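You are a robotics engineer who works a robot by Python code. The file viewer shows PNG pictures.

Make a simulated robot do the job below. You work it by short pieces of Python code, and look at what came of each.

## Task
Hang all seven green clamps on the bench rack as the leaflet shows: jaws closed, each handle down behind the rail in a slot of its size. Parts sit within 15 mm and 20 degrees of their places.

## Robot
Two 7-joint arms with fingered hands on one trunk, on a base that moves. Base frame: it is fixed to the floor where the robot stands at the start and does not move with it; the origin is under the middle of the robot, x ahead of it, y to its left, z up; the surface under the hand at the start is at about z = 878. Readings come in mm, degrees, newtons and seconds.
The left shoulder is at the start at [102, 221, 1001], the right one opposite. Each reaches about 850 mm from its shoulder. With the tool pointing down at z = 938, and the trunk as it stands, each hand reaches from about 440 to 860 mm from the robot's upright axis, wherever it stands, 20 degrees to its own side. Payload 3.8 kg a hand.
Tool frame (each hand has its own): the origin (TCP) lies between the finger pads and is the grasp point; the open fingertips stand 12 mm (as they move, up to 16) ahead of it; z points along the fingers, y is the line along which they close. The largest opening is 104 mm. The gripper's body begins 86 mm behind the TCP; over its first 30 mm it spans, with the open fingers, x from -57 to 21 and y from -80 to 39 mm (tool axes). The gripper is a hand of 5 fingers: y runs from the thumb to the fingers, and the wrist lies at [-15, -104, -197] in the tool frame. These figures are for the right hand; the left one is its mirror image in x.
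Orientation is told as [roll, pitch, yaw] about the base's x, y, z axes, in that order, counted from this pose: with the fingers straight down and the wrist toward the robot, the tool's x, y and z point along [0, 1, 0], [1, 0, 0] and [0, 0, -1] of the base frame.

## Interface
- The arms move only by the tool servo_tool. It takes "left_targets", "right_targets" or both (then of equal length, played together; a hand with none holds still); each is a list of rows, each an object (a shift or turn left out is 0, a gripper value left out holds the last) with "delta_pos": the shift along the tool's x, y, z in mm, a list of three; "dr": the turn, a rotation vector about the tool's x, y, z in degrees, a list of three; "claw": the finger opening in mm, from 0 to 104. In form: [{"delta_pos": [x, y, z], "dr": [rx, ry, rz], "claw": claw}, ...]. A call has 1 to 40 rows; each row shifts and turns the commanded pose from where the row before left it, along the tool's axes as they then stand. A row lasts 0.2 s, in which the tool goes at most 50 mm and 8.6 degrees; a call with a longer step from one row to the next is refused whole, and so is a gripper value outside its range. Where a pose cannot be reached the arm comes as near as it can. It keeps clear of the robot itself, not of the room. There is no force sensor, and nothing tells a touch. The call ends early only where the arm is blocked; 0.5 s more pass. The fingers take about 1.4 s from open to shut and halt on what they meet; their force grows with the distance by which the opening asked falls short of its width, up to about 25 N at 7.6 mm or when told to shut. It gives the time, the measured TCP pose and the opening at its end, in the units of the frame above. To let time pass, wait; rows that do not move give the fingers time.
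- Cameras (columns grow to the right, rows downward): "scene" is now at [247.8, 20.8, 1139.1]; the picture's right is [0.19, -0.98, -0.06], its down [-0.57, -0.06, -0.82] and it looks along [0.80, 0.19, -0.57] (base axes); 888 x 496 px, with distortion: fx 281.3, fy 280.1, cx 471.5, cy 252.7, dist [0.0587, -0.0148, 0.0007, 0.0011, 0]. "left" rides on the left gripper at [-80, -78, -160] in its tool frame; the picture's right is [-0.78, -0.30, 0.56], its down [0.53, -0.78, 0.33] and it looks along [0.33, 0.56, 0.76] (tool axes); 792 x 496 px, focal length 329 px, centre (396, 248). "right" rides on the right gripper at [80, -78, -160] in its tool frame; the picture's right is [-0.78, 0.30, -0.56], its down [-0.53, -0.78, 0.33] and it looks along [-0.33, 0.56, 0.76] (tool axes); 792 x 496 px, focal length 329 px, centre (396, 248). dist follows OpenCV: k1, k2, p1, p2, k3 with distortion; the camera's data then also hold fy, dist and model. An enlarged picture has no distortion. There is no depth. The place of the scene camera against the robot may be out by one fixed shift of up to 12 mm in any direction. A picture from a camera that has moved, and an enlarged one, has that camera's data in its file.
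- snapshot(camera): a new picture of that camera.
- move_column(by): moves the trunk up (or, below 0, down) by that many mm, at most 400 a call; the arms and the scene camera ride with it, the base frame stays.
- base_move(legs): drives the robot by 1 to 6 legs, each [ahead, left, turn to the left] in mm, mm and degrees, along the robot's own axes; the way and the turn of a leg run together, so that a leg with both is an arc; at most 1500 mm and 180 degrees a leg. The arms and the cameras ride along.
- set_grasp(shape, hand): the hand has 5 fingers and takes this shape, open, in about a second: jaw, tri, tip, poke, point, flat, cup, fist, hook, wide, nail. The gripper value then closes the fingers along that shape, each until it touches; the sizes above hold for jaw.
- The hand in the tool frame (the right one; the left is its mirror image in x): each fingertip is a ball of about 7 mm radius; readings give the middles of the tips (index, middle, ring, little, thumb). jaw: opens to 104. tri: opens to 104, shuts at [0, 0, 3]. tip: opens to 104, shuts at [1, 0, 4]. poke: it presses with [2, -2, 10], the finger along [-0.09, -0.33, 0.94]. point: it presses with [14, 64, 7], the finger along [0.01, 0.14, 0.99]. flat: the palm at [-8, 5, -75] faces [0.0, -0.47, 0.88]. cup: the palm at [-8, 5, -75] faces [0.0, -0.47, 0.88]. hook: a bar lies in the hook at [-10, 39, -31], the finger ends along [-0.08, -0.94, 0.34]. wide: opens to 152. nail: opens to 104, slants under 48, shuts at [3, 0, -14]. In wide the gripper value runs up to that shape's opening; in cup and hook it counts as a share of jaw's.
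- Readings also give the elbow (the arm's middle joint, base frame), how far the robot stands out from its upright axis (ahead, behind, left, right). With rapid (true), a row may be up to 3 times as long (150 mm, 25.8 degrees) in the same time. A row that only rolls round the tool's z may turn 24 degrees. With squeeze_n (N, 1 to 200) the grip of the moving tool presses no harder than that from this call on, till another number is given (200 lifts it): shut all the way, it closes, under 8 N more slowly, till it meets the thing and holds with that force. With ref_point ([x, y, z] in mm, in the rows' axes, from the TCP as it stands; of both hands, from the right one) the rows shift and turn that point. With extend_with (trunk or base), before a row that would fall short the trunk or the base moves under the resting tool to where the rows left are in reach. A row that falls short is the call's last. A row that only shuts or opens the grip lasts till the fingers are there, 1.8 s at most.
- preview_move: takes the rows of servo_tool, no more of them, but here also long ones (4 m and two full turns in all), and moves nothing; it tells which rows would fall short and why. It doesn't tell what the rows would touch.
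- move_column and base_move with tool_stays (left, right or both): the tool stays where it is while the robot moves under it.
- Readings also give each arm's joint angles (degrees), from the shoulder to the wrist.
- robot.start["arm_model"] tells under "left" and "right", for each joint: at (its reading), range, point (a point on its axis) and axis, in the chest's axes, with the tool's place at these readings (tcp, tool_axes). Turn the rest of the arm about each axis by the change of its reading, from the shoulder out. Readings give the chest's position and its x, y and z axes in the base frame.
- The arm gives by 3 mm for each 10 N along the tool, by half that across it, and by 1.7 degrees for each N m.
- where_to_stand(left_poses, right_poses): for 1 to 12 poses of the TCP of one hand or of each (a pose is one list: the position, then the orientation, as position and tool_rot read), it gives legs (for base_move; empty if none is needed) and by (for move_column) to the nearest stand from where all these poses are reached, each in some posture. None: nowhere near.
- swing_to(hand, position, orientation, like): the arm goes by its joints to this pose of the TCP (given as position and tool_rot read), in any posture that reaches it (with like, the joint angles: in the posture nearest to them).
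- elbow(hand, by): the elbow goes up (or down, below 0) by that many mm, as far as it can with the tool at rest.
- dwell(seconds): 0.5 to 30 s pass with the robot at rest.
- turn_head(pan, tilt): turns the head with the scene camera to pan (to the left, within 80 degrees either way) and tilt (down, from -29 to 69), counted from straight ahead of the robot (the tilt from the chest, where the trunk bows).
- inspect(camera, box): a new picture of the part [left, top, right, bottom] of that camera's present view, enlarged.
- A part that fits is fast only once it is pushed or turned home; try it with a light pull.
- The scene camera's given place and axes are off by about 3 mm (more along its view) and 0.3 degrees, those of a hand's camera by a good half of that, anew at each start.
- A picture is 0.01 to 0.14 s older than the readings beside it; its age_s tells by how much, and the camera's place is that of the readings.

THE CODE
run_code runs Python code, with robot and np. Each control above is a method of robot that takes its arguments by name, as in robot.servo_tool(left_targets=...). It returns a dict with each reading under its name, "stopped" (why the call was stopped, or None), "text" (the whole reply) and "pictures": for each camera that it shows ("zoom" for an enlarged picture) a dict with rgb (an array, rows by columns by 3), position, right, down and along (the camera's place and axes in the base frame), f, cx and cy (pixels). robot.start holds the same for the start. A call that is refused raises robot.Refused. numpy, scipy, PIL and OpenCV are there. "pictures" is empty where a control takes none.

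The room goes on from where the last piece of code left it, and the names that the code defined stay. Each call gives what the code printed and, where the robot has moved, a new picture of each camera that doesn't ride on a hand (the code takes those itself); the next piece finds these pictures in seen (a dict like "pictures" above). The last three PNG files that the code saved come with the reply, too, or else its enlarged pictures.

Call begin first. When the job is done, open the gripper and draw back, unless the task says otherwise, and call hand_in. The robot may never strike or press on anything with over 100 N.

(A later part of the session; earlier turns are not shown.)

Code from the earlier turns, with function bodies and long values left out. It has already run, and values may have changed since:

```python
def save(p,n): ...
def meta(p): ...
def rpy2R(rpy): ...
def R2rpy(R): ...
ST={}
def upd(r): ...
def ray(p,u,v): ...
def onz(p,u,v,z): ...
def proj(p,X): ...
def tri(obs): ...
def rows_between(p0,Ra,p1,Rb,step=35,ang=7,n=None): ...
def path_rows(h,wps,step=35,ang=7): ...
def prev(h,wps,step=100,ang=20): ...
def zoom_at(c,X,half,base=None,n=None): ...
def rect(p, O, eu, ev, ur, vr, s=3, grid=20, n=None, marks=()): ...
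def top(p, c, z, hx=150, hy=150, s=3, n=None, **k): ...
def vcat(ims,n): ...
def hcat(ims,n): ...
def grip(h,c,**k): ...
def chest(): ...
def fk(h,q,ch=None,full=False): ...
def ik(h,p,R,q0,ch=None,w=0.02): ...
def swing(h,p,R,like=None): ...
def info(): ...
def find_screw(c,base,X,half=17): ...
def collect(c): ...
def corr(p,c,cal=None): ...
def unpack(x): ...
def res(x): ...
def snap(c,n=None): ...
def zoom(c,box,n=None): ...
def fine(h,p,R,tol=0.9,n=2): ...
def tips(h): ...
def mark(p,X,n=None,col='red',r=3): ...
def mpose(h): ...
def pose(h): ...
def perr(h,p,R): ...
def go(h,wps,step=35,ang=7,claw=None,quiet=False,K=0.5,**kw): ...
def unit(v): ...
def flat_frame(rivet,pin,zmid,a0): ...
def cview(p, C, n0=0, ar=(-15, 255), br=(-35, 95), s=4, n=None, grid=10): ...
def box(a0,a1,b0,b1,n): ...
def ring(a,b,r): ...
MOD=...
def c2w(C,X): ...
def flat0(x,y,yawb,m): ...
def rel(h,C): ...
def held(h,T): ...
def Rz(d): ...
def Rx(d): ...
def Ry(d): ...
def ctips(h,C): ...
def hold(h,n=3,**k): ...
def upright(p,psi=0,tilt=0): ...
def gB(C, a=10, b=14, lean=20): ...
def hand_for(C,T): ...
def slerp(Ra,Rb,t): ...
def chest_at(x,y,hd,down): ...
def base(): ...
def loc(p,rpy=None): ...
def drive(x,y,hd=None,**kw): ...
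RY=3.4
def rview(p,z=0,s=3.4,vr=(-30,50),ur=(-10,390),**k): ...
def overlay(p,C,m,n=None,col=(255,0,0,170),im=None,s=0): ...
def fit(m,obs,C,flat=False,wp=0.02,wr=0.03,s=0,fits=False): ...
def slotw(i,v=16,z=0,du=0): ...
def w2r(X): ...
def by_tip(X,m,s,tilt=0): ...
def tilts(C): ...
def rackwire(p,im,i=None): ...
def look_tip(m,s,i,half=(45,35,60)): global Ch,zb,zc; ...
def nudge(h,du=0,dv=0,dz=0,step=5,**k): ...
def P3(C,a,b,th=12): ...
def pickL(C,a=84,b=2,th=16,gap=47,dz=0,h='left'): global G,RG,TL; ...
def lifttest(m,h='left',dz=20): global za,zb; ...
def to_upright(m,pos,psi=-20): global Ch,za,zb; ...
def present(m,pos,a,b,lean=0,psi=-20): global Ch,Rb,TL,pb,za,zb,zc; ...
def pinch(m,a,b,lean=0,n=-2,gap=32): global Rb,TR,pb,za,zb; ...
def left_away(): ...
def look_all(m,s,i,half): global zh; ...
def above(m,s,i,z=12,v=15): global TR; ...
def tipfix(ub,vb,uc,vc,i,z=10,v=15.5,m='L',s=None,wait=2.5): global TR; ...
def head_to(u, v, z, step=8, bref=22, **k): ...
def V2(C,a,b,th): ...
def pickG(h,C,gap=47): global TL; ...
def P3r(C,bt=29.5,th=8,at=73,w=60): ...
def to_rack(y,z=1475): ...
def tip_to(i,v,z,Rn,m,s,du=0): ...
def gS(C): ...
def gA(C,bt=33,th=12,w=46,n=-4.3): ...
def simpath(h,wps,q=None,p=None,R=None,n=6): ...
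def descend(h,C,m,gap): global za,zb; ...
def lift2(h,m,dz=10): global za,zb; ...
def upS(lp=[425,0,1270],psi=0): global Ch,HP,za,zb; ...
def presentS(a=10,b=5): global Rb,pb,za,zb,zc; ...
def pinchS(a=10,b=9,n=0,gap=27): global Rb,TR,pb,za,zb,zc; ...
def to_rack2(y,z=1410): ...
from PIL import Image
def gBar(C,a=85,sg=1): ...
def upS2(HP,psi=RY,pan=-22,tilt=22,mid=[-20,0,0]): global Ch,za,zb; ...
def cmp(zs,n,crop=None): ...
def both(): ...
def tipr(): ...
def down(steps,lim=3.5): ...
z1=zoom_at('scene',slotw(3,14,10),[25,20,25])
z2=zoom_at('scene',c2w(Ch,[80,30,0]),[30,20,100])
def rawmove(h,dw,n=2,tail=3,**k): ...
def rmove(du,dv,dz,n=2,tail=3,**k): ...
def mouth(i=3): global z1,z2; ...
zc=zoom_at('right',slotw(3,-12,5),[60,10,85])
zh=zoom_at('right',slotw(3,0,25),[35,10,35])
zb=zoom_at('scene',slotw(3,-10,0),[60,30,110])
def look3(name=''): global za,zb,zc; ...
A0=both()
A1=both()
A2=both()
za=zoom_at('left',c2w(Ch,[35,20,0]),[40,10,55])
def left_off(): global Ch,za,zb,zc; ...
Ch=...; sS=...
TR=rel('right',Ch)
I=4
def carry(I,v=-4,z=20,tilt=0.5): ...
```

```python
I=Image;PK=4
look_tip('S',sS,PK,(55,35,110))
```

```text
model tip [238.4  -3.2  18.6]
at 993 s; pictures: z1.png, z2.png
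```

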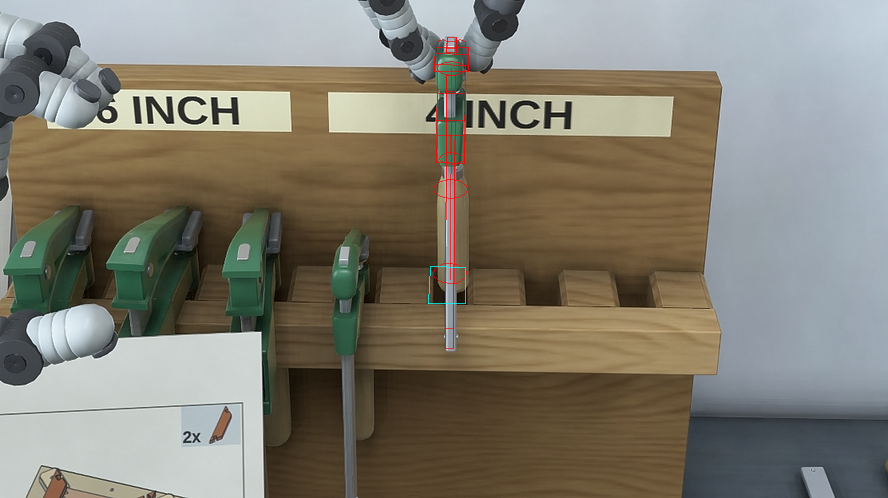

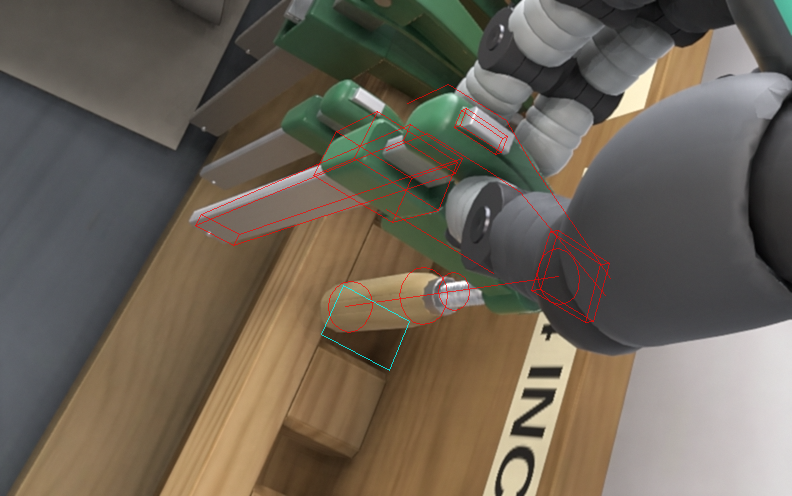

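```python
def aim(ub,vb,uc,vc,i,du=1.2,v=15.5,z=6):
    global TR
    X,e=tri([(zb,ub,vb),(zc,uc,vc)]);r=w2r(X);print(r,e)
    Ch=held('right',TR);Xm=c2w(Ch,np.array(MOD['S']['kp']['tip'])+[sS,0,0]);TR=rel('right',(Ch[0]+X-Xm,Ch[1]))
    nudge('right',38.4+49.65*i+du-r[0],v-r[1],z-r[2],step=2.5)
    hold('right',3);print(tipr(),ST['right_fingertips'])
    a,b=mouth(i);a.save('z1.png');b.save('z2.png')
aim(453,285,341,308,PK)
```

```text
[239.4  -3.8  15.1] [0.6, 0.6]
right at [ 697.2  316.3 1241.7] [-3.3 -0.7 94.8] err [ 1.1  0.  -0.2] [-0.1 -0.2 -0. ] gap 7.3 q [ 77.3  36.3 -43.9  58.2  88.  -90.3 -52.1]
[238.   17.    6.4] [[7.9, 11.4, 3.7], [-9.8, 10.0, 3.5], [-25.2, -3.8, -65.4], [-37.4, -5.5, -71.6], [0.9, -10.8, 2.9]]
at 996 s; pictures: scene, z1.png, z2.png
```

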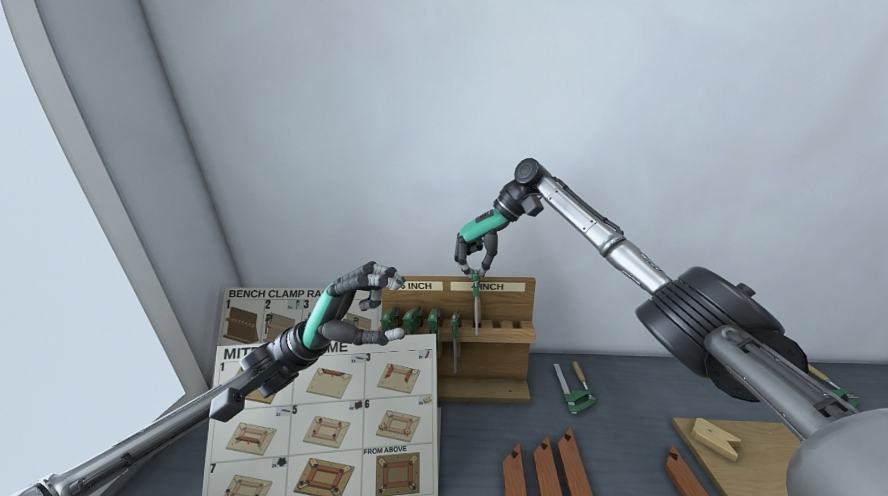

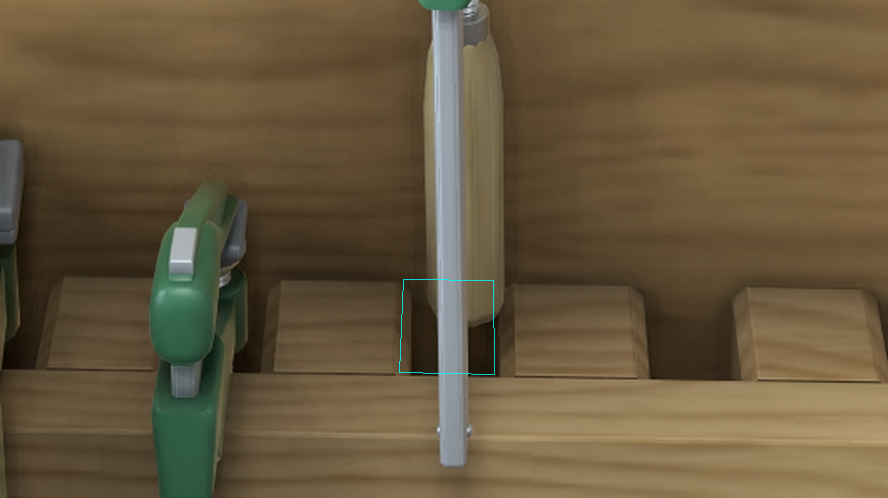

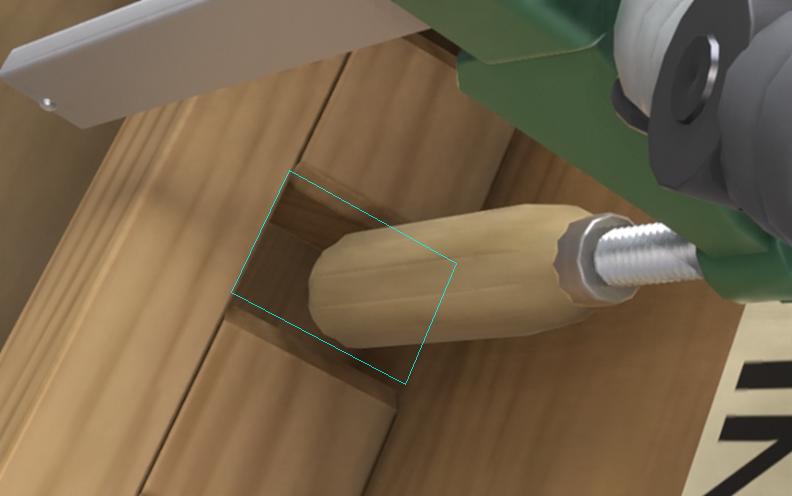

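```python
X,e=tri([(z1,466,312),(z2,355,290)]);print(w2r(X),e)
rmove(-2,0,-1,n=2,tail=2);z0=mpose('right')[0].copy()
rmove(0,0,-10,n=4,tail=3);print(mpose('right')[0]-z0,ST['right_fingertips'])
a,b=mouth(PK);a.save('z1.png');b.save('z2.png')
```

```text
[240.   15.9   4.2] [0.9, 0.9]
[-2.3  0.3 -9.4] [[7.9, 11.4, 3.7], [-9.8, 10.0, 3.5], [-25.2, -3.8, -65.4], [-37.4, -5.5, -71.6], [-0.1, -11.2, 3.0]]
at 998 s; pictures: scene, z1.png, z2.png
```

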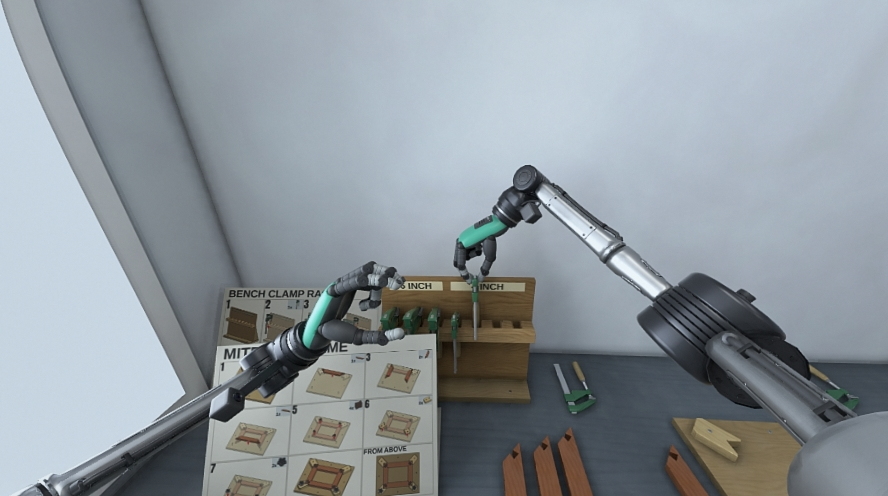

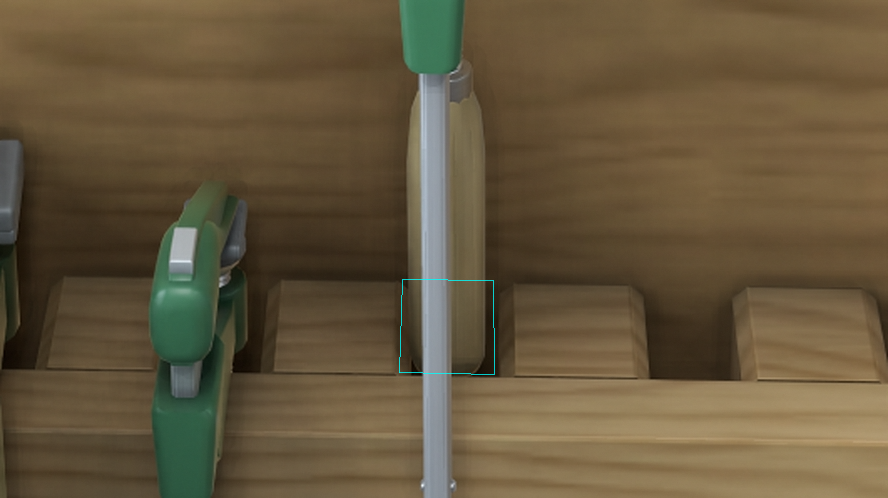

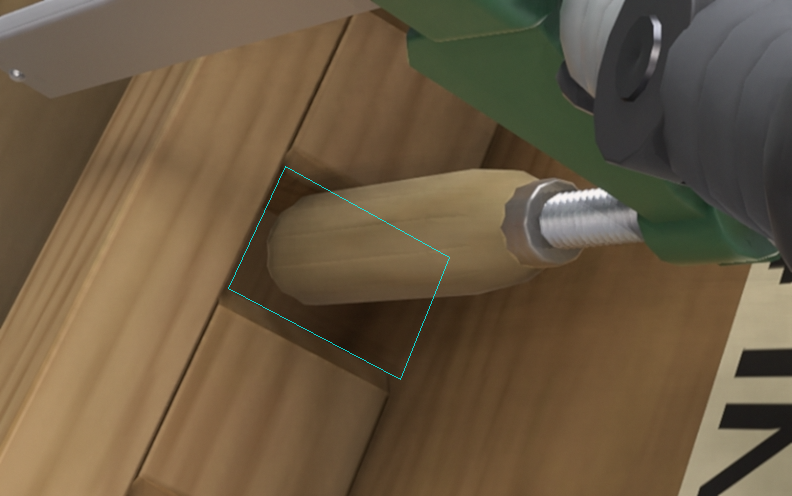

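```python
z0=mpose('right')[0].copy();rmove(1.7,0,-14,n=4,tail=3);d=mpose('right')[0]-z0;print(d,ST['right_fingertips'])
if d[2]<-11.5:
    r=w2r(held('right',TR)[0]);print(r)
    nudge('right',38.4+49.65*PK+0.8-r[0],-42.5-r[1],-25,step=4)
    r=w2r(held('right',TR)[0]);nudge('right',38.4+49.65*PK+0.8-r[0],-43-r[1],72-r[2],step=6)
Ch=held('right',TR);print(w2r(Ch[0]),ST['right_fingertips'])
zb=zoom_at('scene',slotw(PK,-10,0),[60,30,100]);overlay(zb,Ch,'S','z1.png',s=sS)
zc=zoom_at('right',slotw(PK,-10,20),[50,30,60]);overlay(zc,Ch,'S','z2.png',s=sS)
```

```text
[  2.3  -1.2 -14. ] [[7.9, 11.4, 3.7], [-9.8, 10.0, 3.5], [-25.2, -3.8, -65.4], [-37.4, -5.5, -71.6], [-0.1, -11.2, 3.0]]
[236.2 -42.4 148.2]
right at [ 697.9  315.8 1192.6] [-3.3 -0.9 94.8] err [ 0.5 -0.4  0.3] [0. 0. 0.] gap 6.7 q [ 71.   37.5 -43.4  60.7  87.5 -86.  -54. ]
right at [ 696.6  316.9 1140.2] [-3.  -1.2 94.7] err [ 0.   0.6 -0.8] [ 0.3  0.3 -0.1] gap 5.9 q [ 65.2  37.8 -43.   61.3  87.2 -81.5 -56.6]
[237.  -43.2  71.1] [[7.9, 11.4, 3.7], [-9.8, 10.0, 3.5], [-25.2, -3.8, -65.4], [-37.4, -5.5, -71.6], [0.9, -10.7, 2.5]]
at 1004 s; pictures: scene, z1.png, z2.png
```

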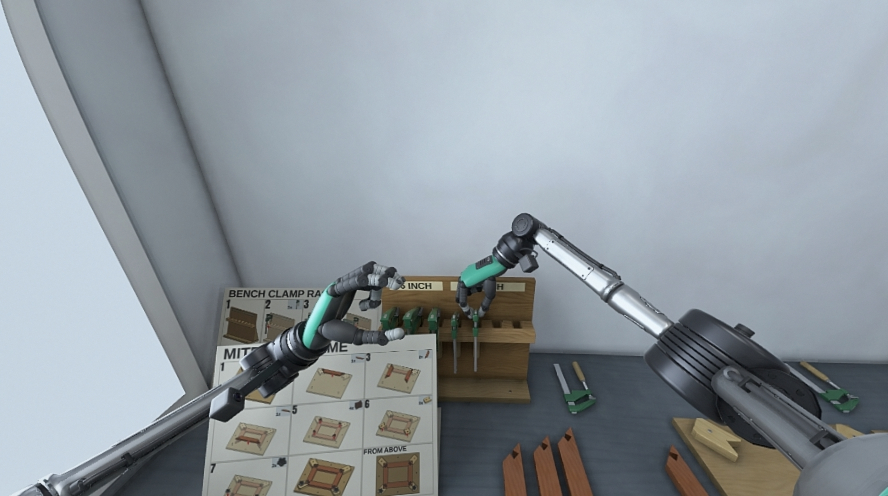

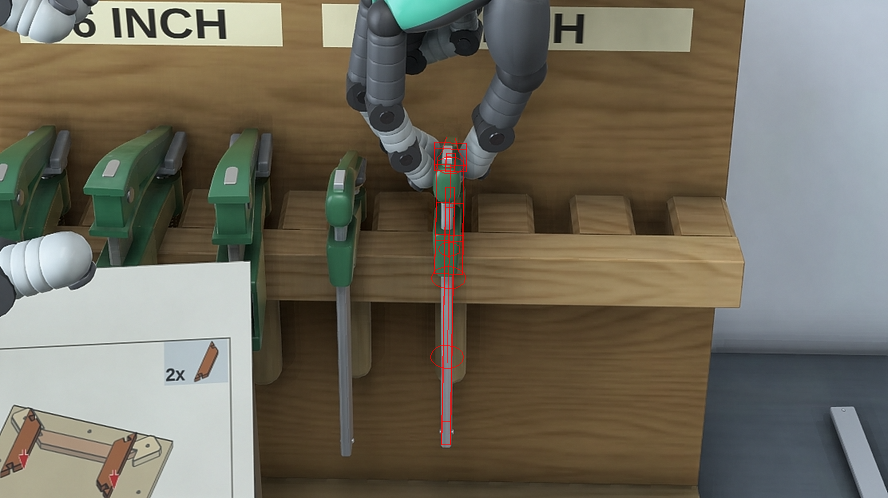

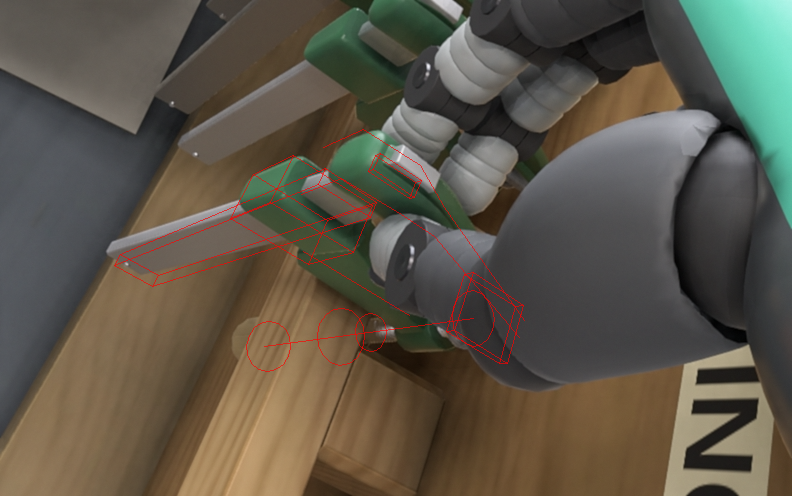

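```python
def finish(i,dz=-8.5):
    global zb,zc,zh
    z0=mpose('right')[0].copy();rmove(0.5,-1,dz,n=4,tail=3);print(mpose('right')[0]-z0,ST['right_fingertips'])
    A=zoom_at('right',slotw(i,-10,25),[45,30,45])
    grip('right',20);hold('right',3)
    B=zoom_at('right',slotw(i,-10,25),[45,30,45])
    cmp([A,B],'z1.png',(100,0,750,496))
    p,R=pose('right')
    go('right',[(p+[-3,-1,40],R)],step=8,quiet=True)
    go('right',[(p+[-40,-30,110],R),(np.array([610,slotw(i)[1]-175,1225]),rpy2R([-30,0,85]))],step=25)
    zc=zoom_at('right',slotw(i,-12,5),[60,10,85]);save(zc,'z2.png')
    zb=zoom_at('scene',slotw(i,-10,0),[60,30,110]);save(zb,'z3.png')
finish(PK)
```

```text
[-2.5 -0.5 -7.2] [[7.9, 11.4, 3.7], [-9.8, 10.0, 3.5], [-25.2, -3.8, -65.4], [-37.4, -5.5, -71.6], [0.9, -10.7, 2.5]]
right gap 18.6 [[9.3, 17.2, 4.0], [-9.7, 16.7, 4.1], [-25.5, -7.9, -57.3], [-37.2, -6.2, -63.2], [-0.8, -17.7, 3.8]]
right at [ 610.3  142.9 1223.6] [-30.3   0.3  84.8] err [ 0.3  1.5 -1.4] [-0.3 -0.3 -0.2] gap 18.6 q [ 40.3 102.  -35.3 120.8 101.5 -43.6 -45.6]
at 1012 s; pictures: scene, z1.png, z2.png, z3.png
```

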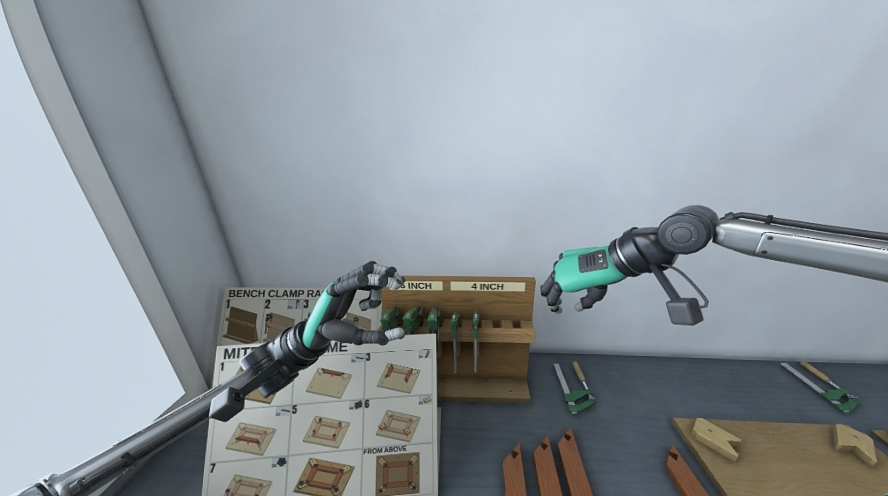

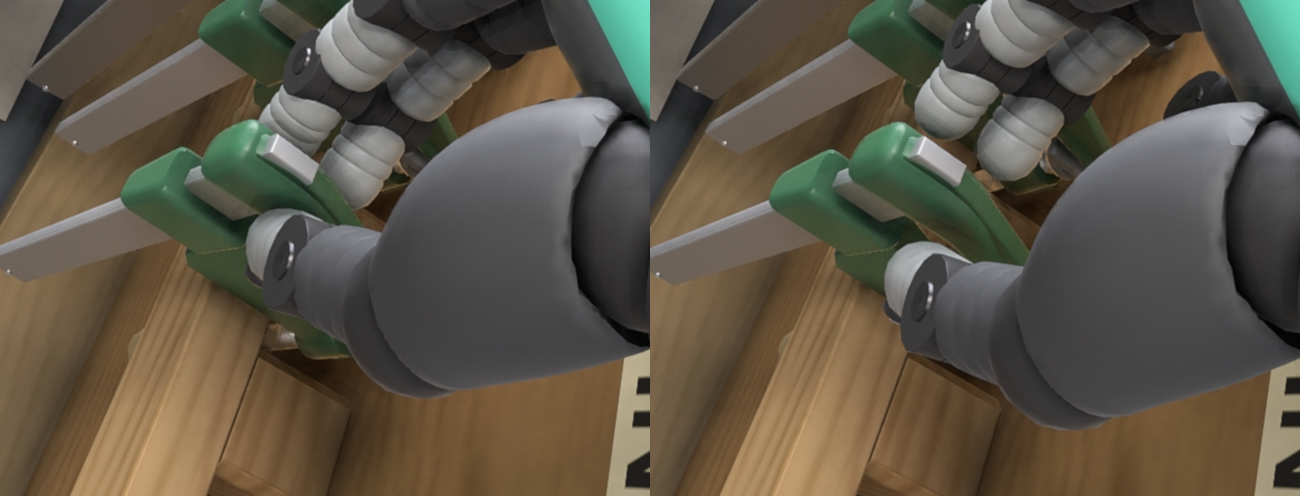

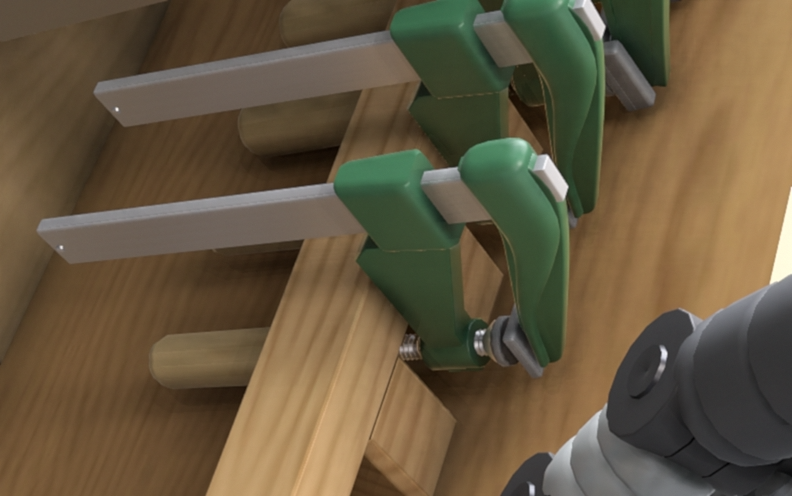

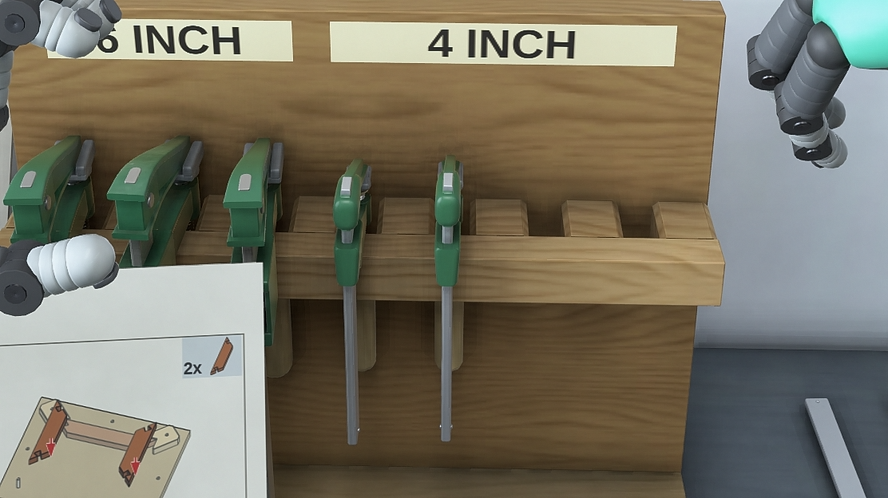

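```python
C4=fit('S',[(zb,'top',449,182),(zb,'bem',446,440),(zc,'top',551,177),(zc,'pin2',61,247)],upright(slotw(PK,-48,66),RY),wp=.005,wr=.1)
print(w2r(C4[0]),tilts(C4))
pb,Rb=gB(upright(C4[0],RY),10,10,0)
go('right',[(pb+[-30,-40,100],Rb),(pb+[0,0,40],Rb)],claw=22,quiet=True);fine('right',pb+[0,0,25],Rb);go('right',[(pb,Rb)],step=6)
print(ctips('right',C4)[[0,1,4]])
zb=zoom_at('scene',slotw(PK,-30,50),[40,20,50]);save(zb,'z1.png')
zc=zoom_at('right',slotw(PK,-10,25),[45,30,45]);save(zc,'z2.png')
```

```text
fit resid [0.5 1.1 0.5 0.9] change [-1.2 -0.1  1.7  0.7 -1.8  4.   0. ]
[237.  -49.2  67.7] [-4.   0.6  1.8]
right fine [ 690.4  311.1 1156.1] [ 0.  -0.1 93.4] err [ 0.8 -2.  -1.1] [0.1 0.  0. ] q [ 66.1  36.8 -40.8  60.8  85.4 -85.9 -53.1]
right at [ 689.7  314.6 1132. ] [ 0.   0.  93.3] err [ 0.1  1.5 -0.2] [ 0.   0.  -0.1] gap 20.5 q [ 63.6  36.5 -40.9  60.8  84.9 -83.7 -54.3]
[[ 13.9   2.1 -18.3]
 [ 14.6  18.8 -18.1]
 [ 14.    9.2  17.8]]
at 1018 s; pictures: scene, z1.png, z2.png
```

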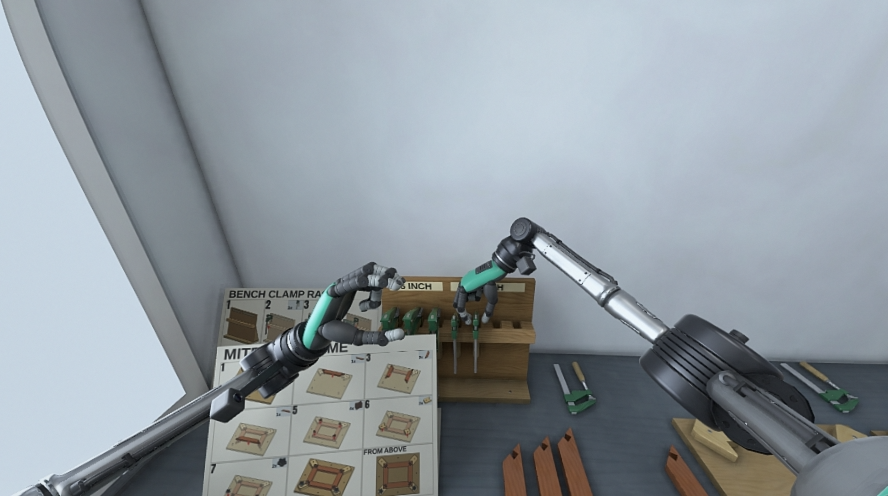

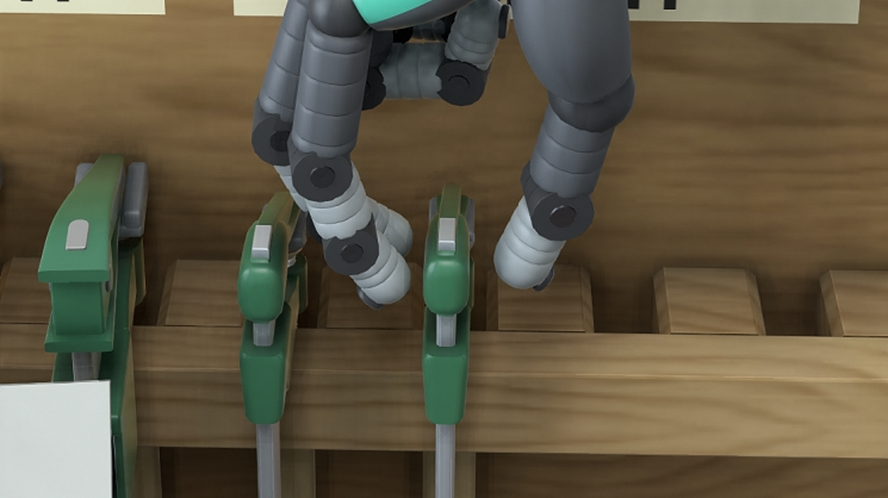

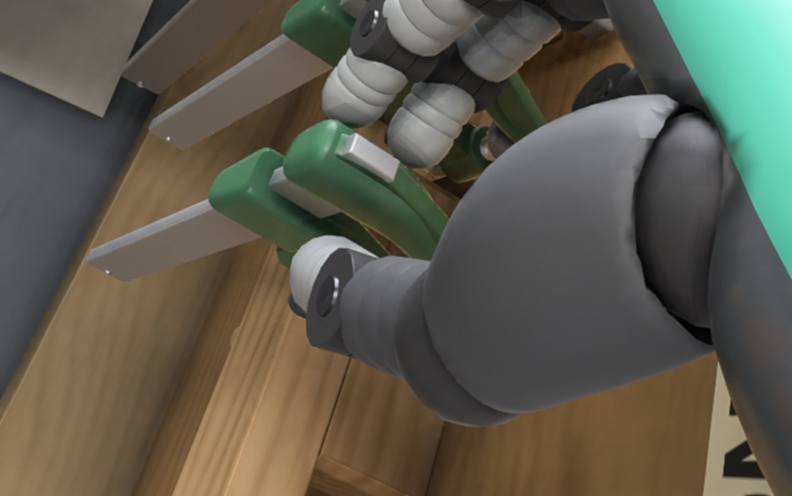

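```python
rmove(-1,0,0,n=1,tail=1)
grip('right',0,squeeze_n=10);hold('right',4)
finish(PK,dz=-5.5)
```

```text
right gap 6.6 [[9.0, 10.2, 3.1], [-8.1, 11.2, 3.8], [-25.4, -6.9, -55.0], [-35.3, -7.5, -63.2], [0.0, -10.9, 2.4]]
[-3.  -0.1 -2.6] [[9.0, 10.2, 3.1], [-9.1, 11.4, 3.4], [-25.1, -4.4, -65.1], [-36.7, -5.2, -69.5], [-0.2, -9.8, 2.6]]
right gap 19.0 [[9.5, 16.3, 4.3], [-9.0, 17.4, 4.5], [-24.8, -7.1, -56.9], [-37.0, -8.0, -64.0], [-0.2, -17.4, 2.6]]
right at [ 612.7  142.4 1224.9] [-30.   -0.1  85. ] err [ 2.7  1.  -0.1] [ 0.1 -0.   0. ] gap 19.1 q [ 35.7 103.5 -32.2 120.4 104.  -41.6 -47.3]
at 1029 s; pictures: scene, z1.png, z2.png, z3.png
```

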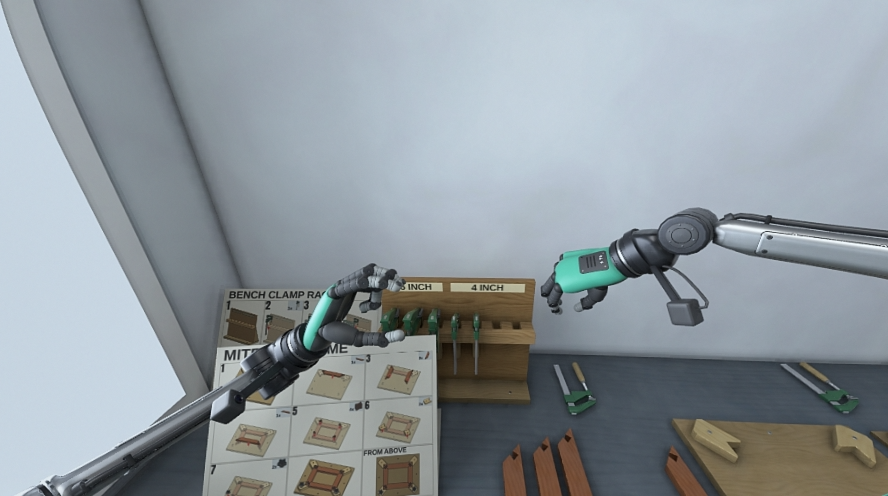

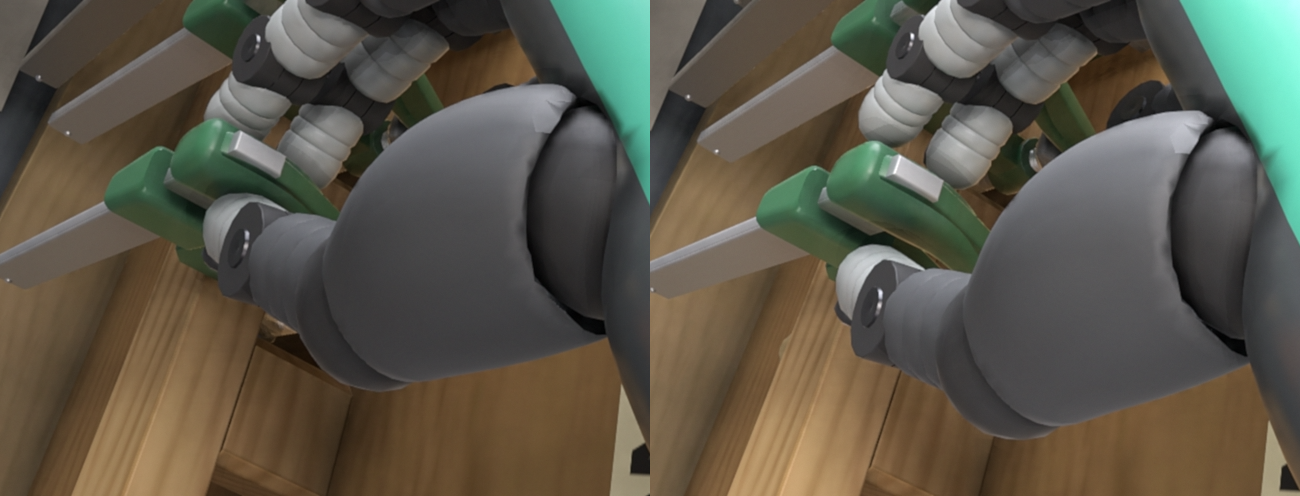

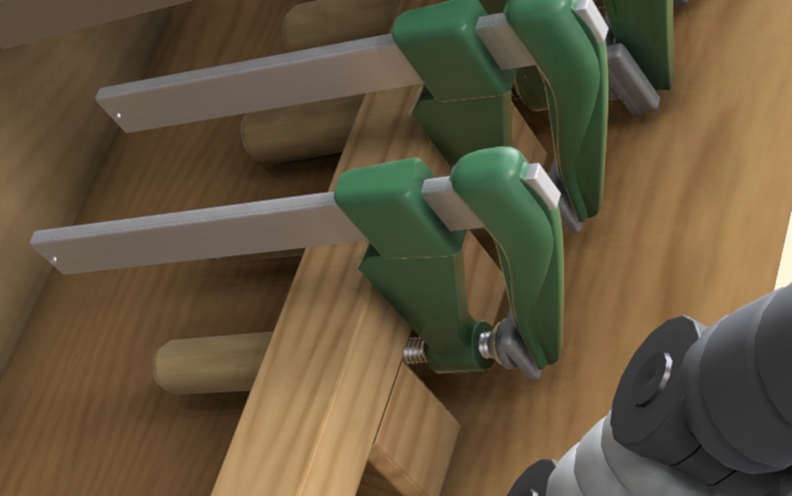

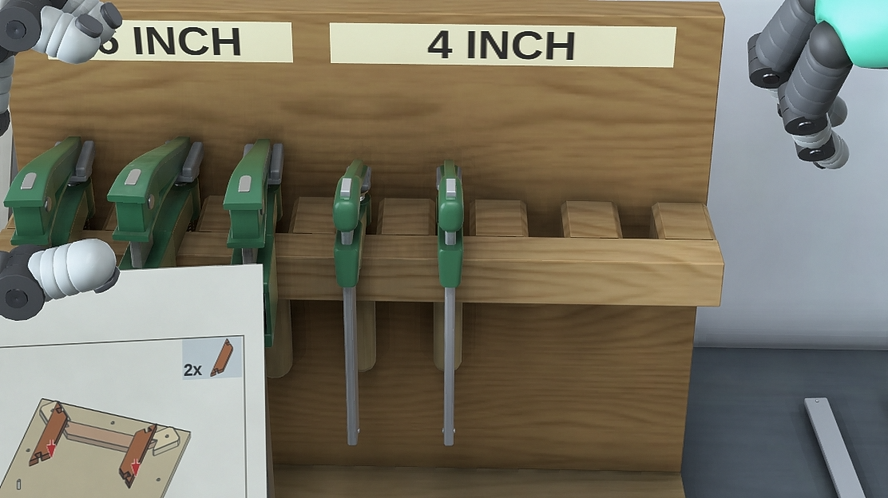

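```python
go('right',[(np.array([520,60,1330.]),rpy2R([0,0,70]))],quiet=True)
upd(robot.turn_head(pan=-40,tilt=45))
C4=flat0(680,78,-90,'S')
z=zoom_at('scene',c2w(C4,[80,30,0]),[90,90,10]);overlay(z,C4,'S','z1.png')
```

```text
at 1032 s; pictures: scene, z1.png
```

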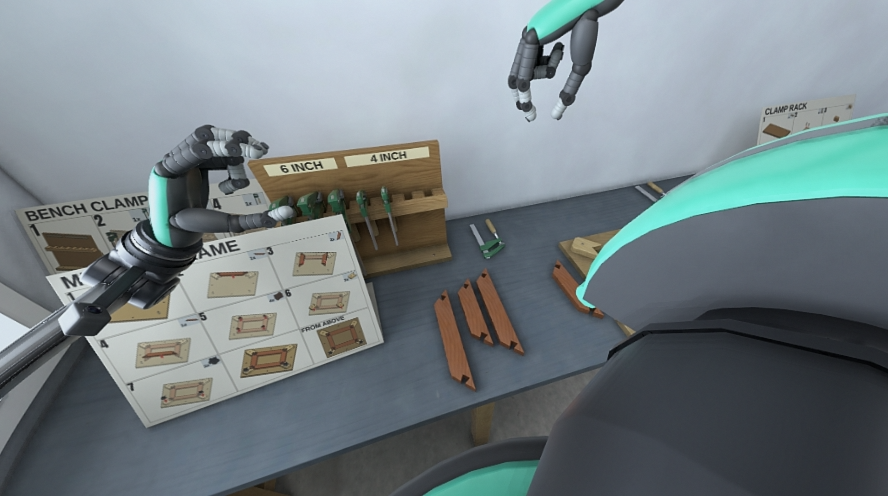

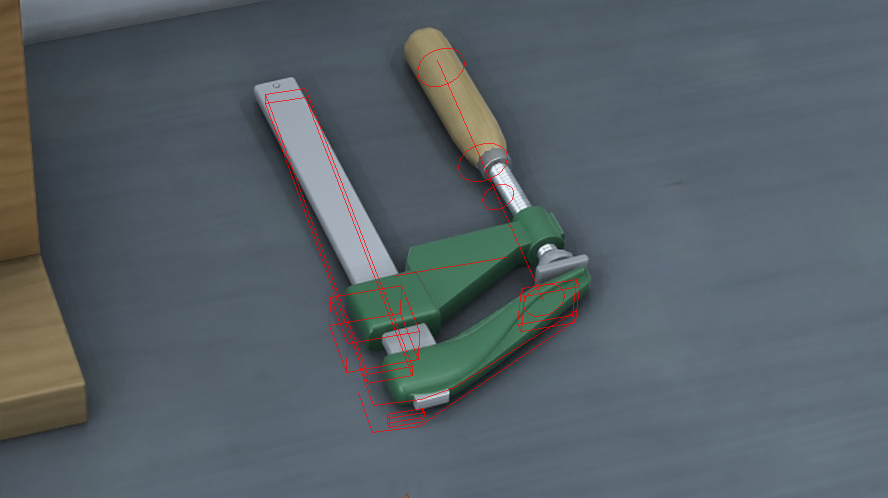

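```python
C4=fit('S',[(z,'pin',276,85),(z,'beo',253,85),(z,'bei',295,77),(z,'bto',415,401),(z,'bti',448,394),(z,'tip',424,40),(z,'fer',494,158)],C4,flat=True)
overlay(z,C4,'S','z1.png');print(C4[0],np.degrees(np.arctan2(C4[1][1,1],C4[1][0,1])))
def gP(C,bt=31,th=12,w=46,n=-4.3):
    y=np.array([np.cos(np.radians(th)),-np.sin(np.radians(th)),0]);zz=np.array([0,0,1.])
    return c2w(C,np.array([63,bt,n])-y*w/2),C[1]@np.stack([np.cross(y,zz),y,zz],1)
C=C4;G,RG=gP(C);print(G,R2rpy(RG))
Tn=(RG.T@(C[0]-G),RG.T@C[1]);CD=flat0(368,295,0,'S');D=hand_for(CD,Tn);print(D[0],R2rpy(D[1]))
wp=[(np.array([640,30,1150.]),slerp(pose('right')[1],RG,.6)),(G+[0,0,90],RG)]
simpath('right',wp+[(G,RG),(G+[0,0,45],RG),(np.array([540,60,917.]),slerp(RG,D[1],.4)),(np.array([410,220,917.]),D[1]),(D[0]+[0,0,45],D[1]),D])
prev('right',wp+[(G,RG)]);
```

```text
fit resid [0.6 0.6 0.5 1.3 1.5 1.5 3. ] change [  7.5 -10.2   4.5   0.    0.    0.    0. ]
[687.5  67.8 868.3] -85.46720634880789
[730.7  35.3 872.6] [ 0.   0.  16.5]
[403.8 335.5 872.6] [  0.   0. 102.]
[ 24.2 108.8 -37.4 105.2 111.6 -37.6 -12.4] 0.0 elbow [ 277.9 -180.4 1430.2]
[ 24.1  69.2 -36.8  78.4  62.5 -39.6  17.2] 0.0 elbow [ 342.5 -130.7 1249.9]
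[ 24.3  58.2 -40.   63.9  61.2 -31.   10.2] 0.0 elbow [ 347.4  -96.4 1204.4]
[ 23.7  64.1 -38.4  72.1  61.  -35.4  14.8] 0.0 elbow [ 344.6 -116.1 1227.4]
[  3.7  94.1 -49.5 107.4  93.8  -8.4 -18.6] 0.0 elbow [ 308.6 -176.9 1350.2]
[ 13.1  73.6 -49.7 117.5  87.2 -39.3 -51.1] 0.0 elbow [ 320.2 -149.7 1253.2]
[ 23.7  51.6 -54.4 111.4  68.2 -50.6 -34. ] 0.0 elbow [ 341.5  -72.2 1173.7]
[ 21.8  48.4 -56.5 104.5  67.6 -46.5 -38.8] 0.0 elbow [ 334.2  -62.4 1158.9]
every row is in reach
right fingertips at the last pose, as now bent (base frame): [[745.0, 48.0, 870.0], [750.0, 31.0, 870.0], [731.0, 9.0, 930.0], [733.0, -2.0, 936.0], [715.0, 30.0, 871.0]]
at 1032 s; pictures: scene, z1.png
```

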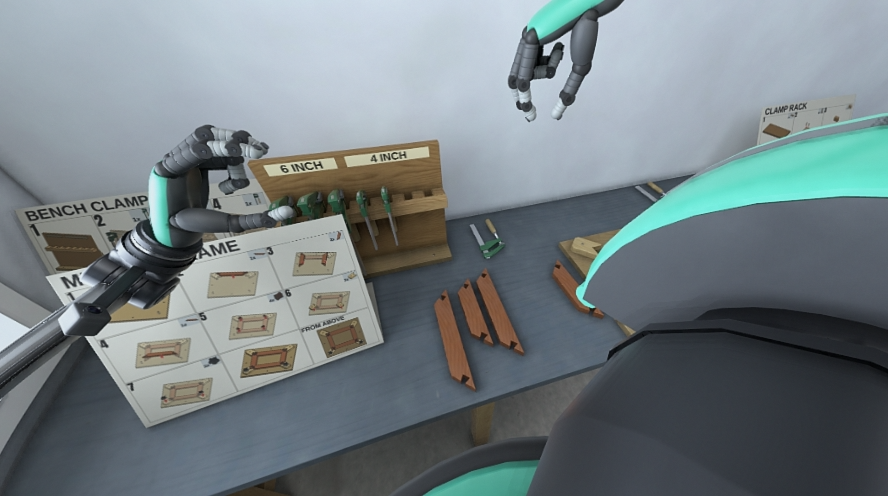

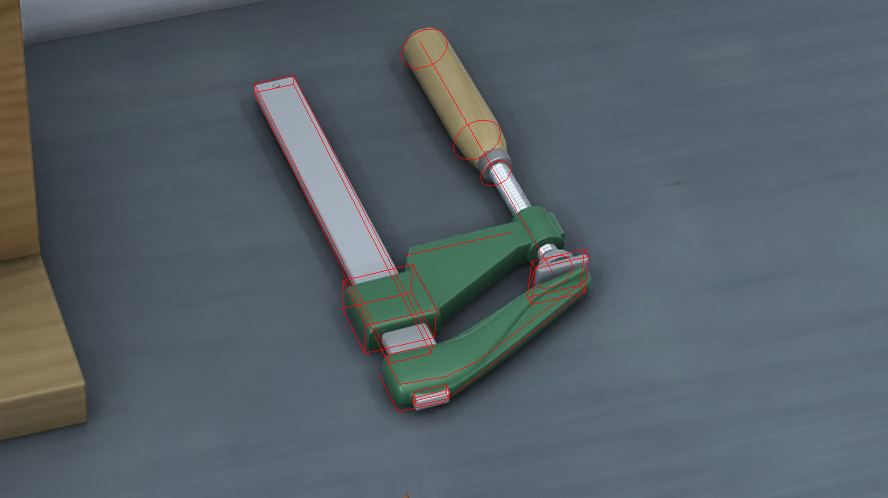

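```python
go('right',wp,claw=58,squeeze_n=20)
go('right',[(G+[0,0,50],RG)],step=20,quiet=True);fine('right',G+[0,0,50],RG)
zc=zoom_at('right',c2w(C,[60,30,0]),[70,50,10]);overlay(zc,C,'S','z1.png')
```

```text
right at [730.5  32.1 964.2] [-0.1 -0.4 16.4] err [-0.2 -3.2  1.6] [ 0.  -0.4 -0.1] gap 57.4 q [ 18.   67.1 -27.4  79.   60.4 -42.   15.1]
right fine [731.3  35.7 924. ] [ 0.2  0.1 16.4] err [0.6 0.4 1.4] [ 0.2  0.2 -0.1] q [ 18.8  61.9 -29.1  73.4  58.6 -39.2  12.6]
at 1037 s; pictures: scene, z1.png
```

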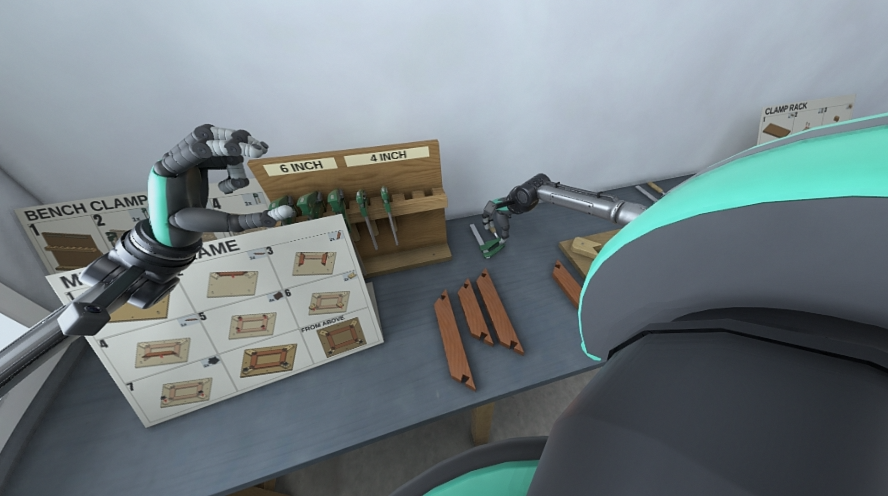

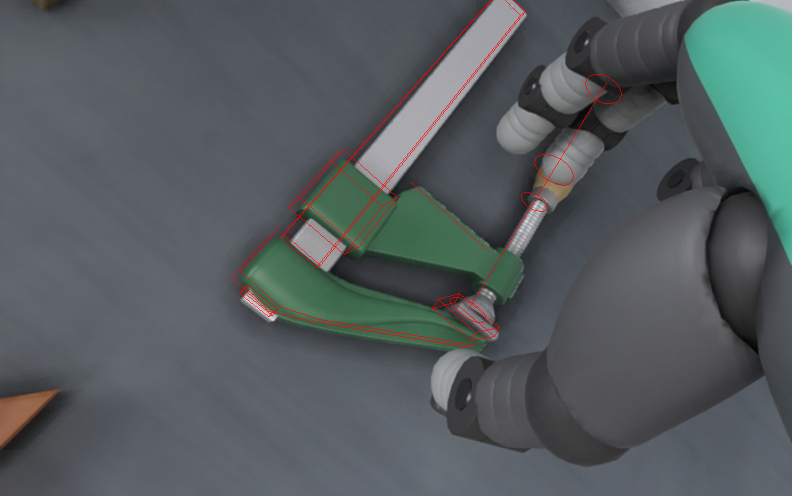

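```python
C=(C4[0]+[-0.8,-1,0],C4[1]);G,RG=gP(C)
descend('right',C,'S',58)
```

```text
right fine [731.   33.5 893.5] [-0.4  0.3 16.8] err [ 1.1 -0.8  0.9] [-0.5  0.2  0.3] q [ 19.5  58.2 -30.3  68.   57.9 -36.3   9.3]
at bottom [-2.3 -0.5 -0.3] [[72.6 19.5  0.1]
 [76.7 38.1 -0.1]
 [ 3.5 43.1 -1.3]]
at 1043 s; pictures: scene, z1.png, z2.png
```

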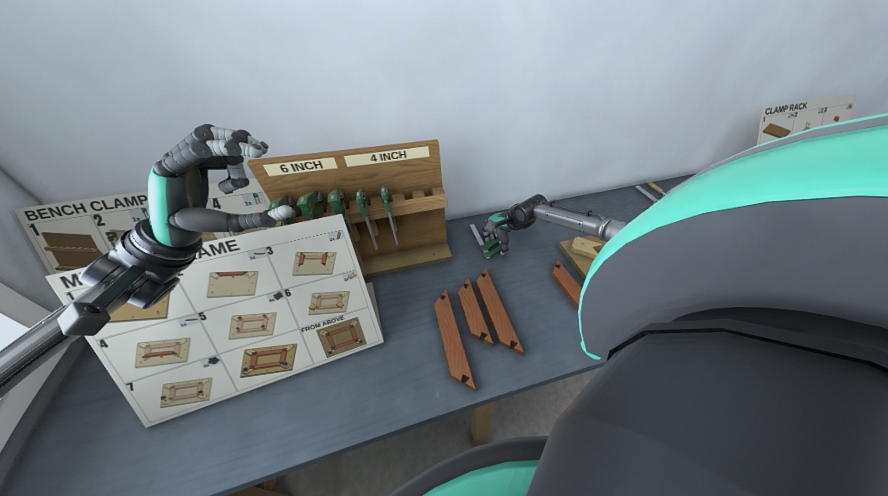

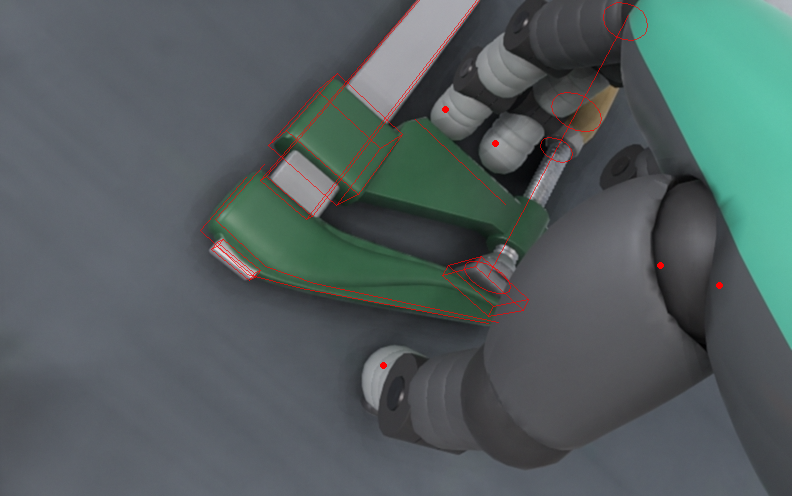

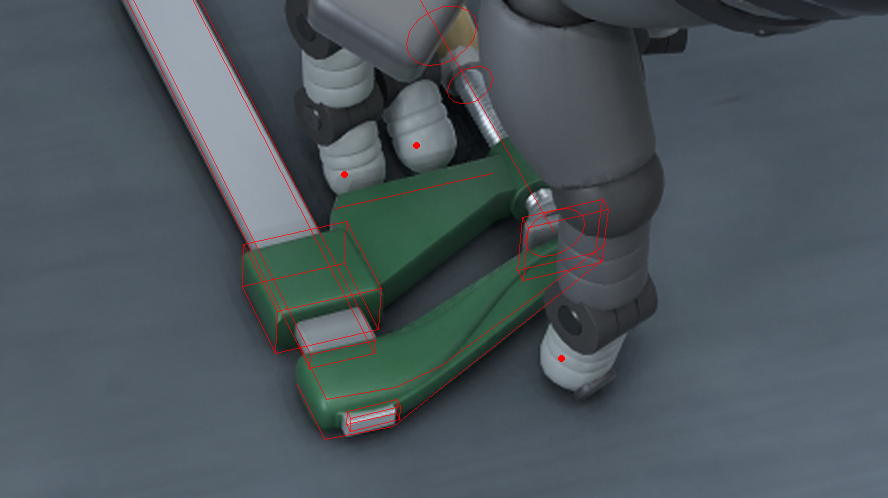

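```python
rawmove('right',C[1]@np.array([3,2,0.]),n=2,tail=2)
grip('right',0);hold('right',5);TL=rel('right',C);print(ST['right_finger_gap'],ctips('right',C)[[0,1,4]])
G=mpose('right')[0]
lift2('right','S')
```

```text
right gap 35.9 [[8.0, 26.7, 4.5], [-8.2, 23.4, 4.3], [-24.4, -6.9, -63.2], [-35.6, -6.5, -68.1], [-0.1, -28.5, 3.2]]
35.9 [[67.7 23.6 -1.6]
 [67.8 40.1 -1.8]
 [15.3 42.9 -2.9]]
right at [733.6  31.1 881.1] [ 0.3 -0.1 16.5] err [ 0.9 -2.3 -3.3] [ 0.3 -0.  -0. ] gap 35.3 q [ 20.   56.5 -30.3  65.1  59.1 -34.8   6.8]
[[8.0, 26.7, 4.5], [-8.2, 23.9, 3.9], [-25.6, -3.7, -66.5], [-36.8, -5.1, -71.0], [-0.1, -28.5, 3.2]]
at 1049 s; pictures: scene, z1.png, z2.png
```

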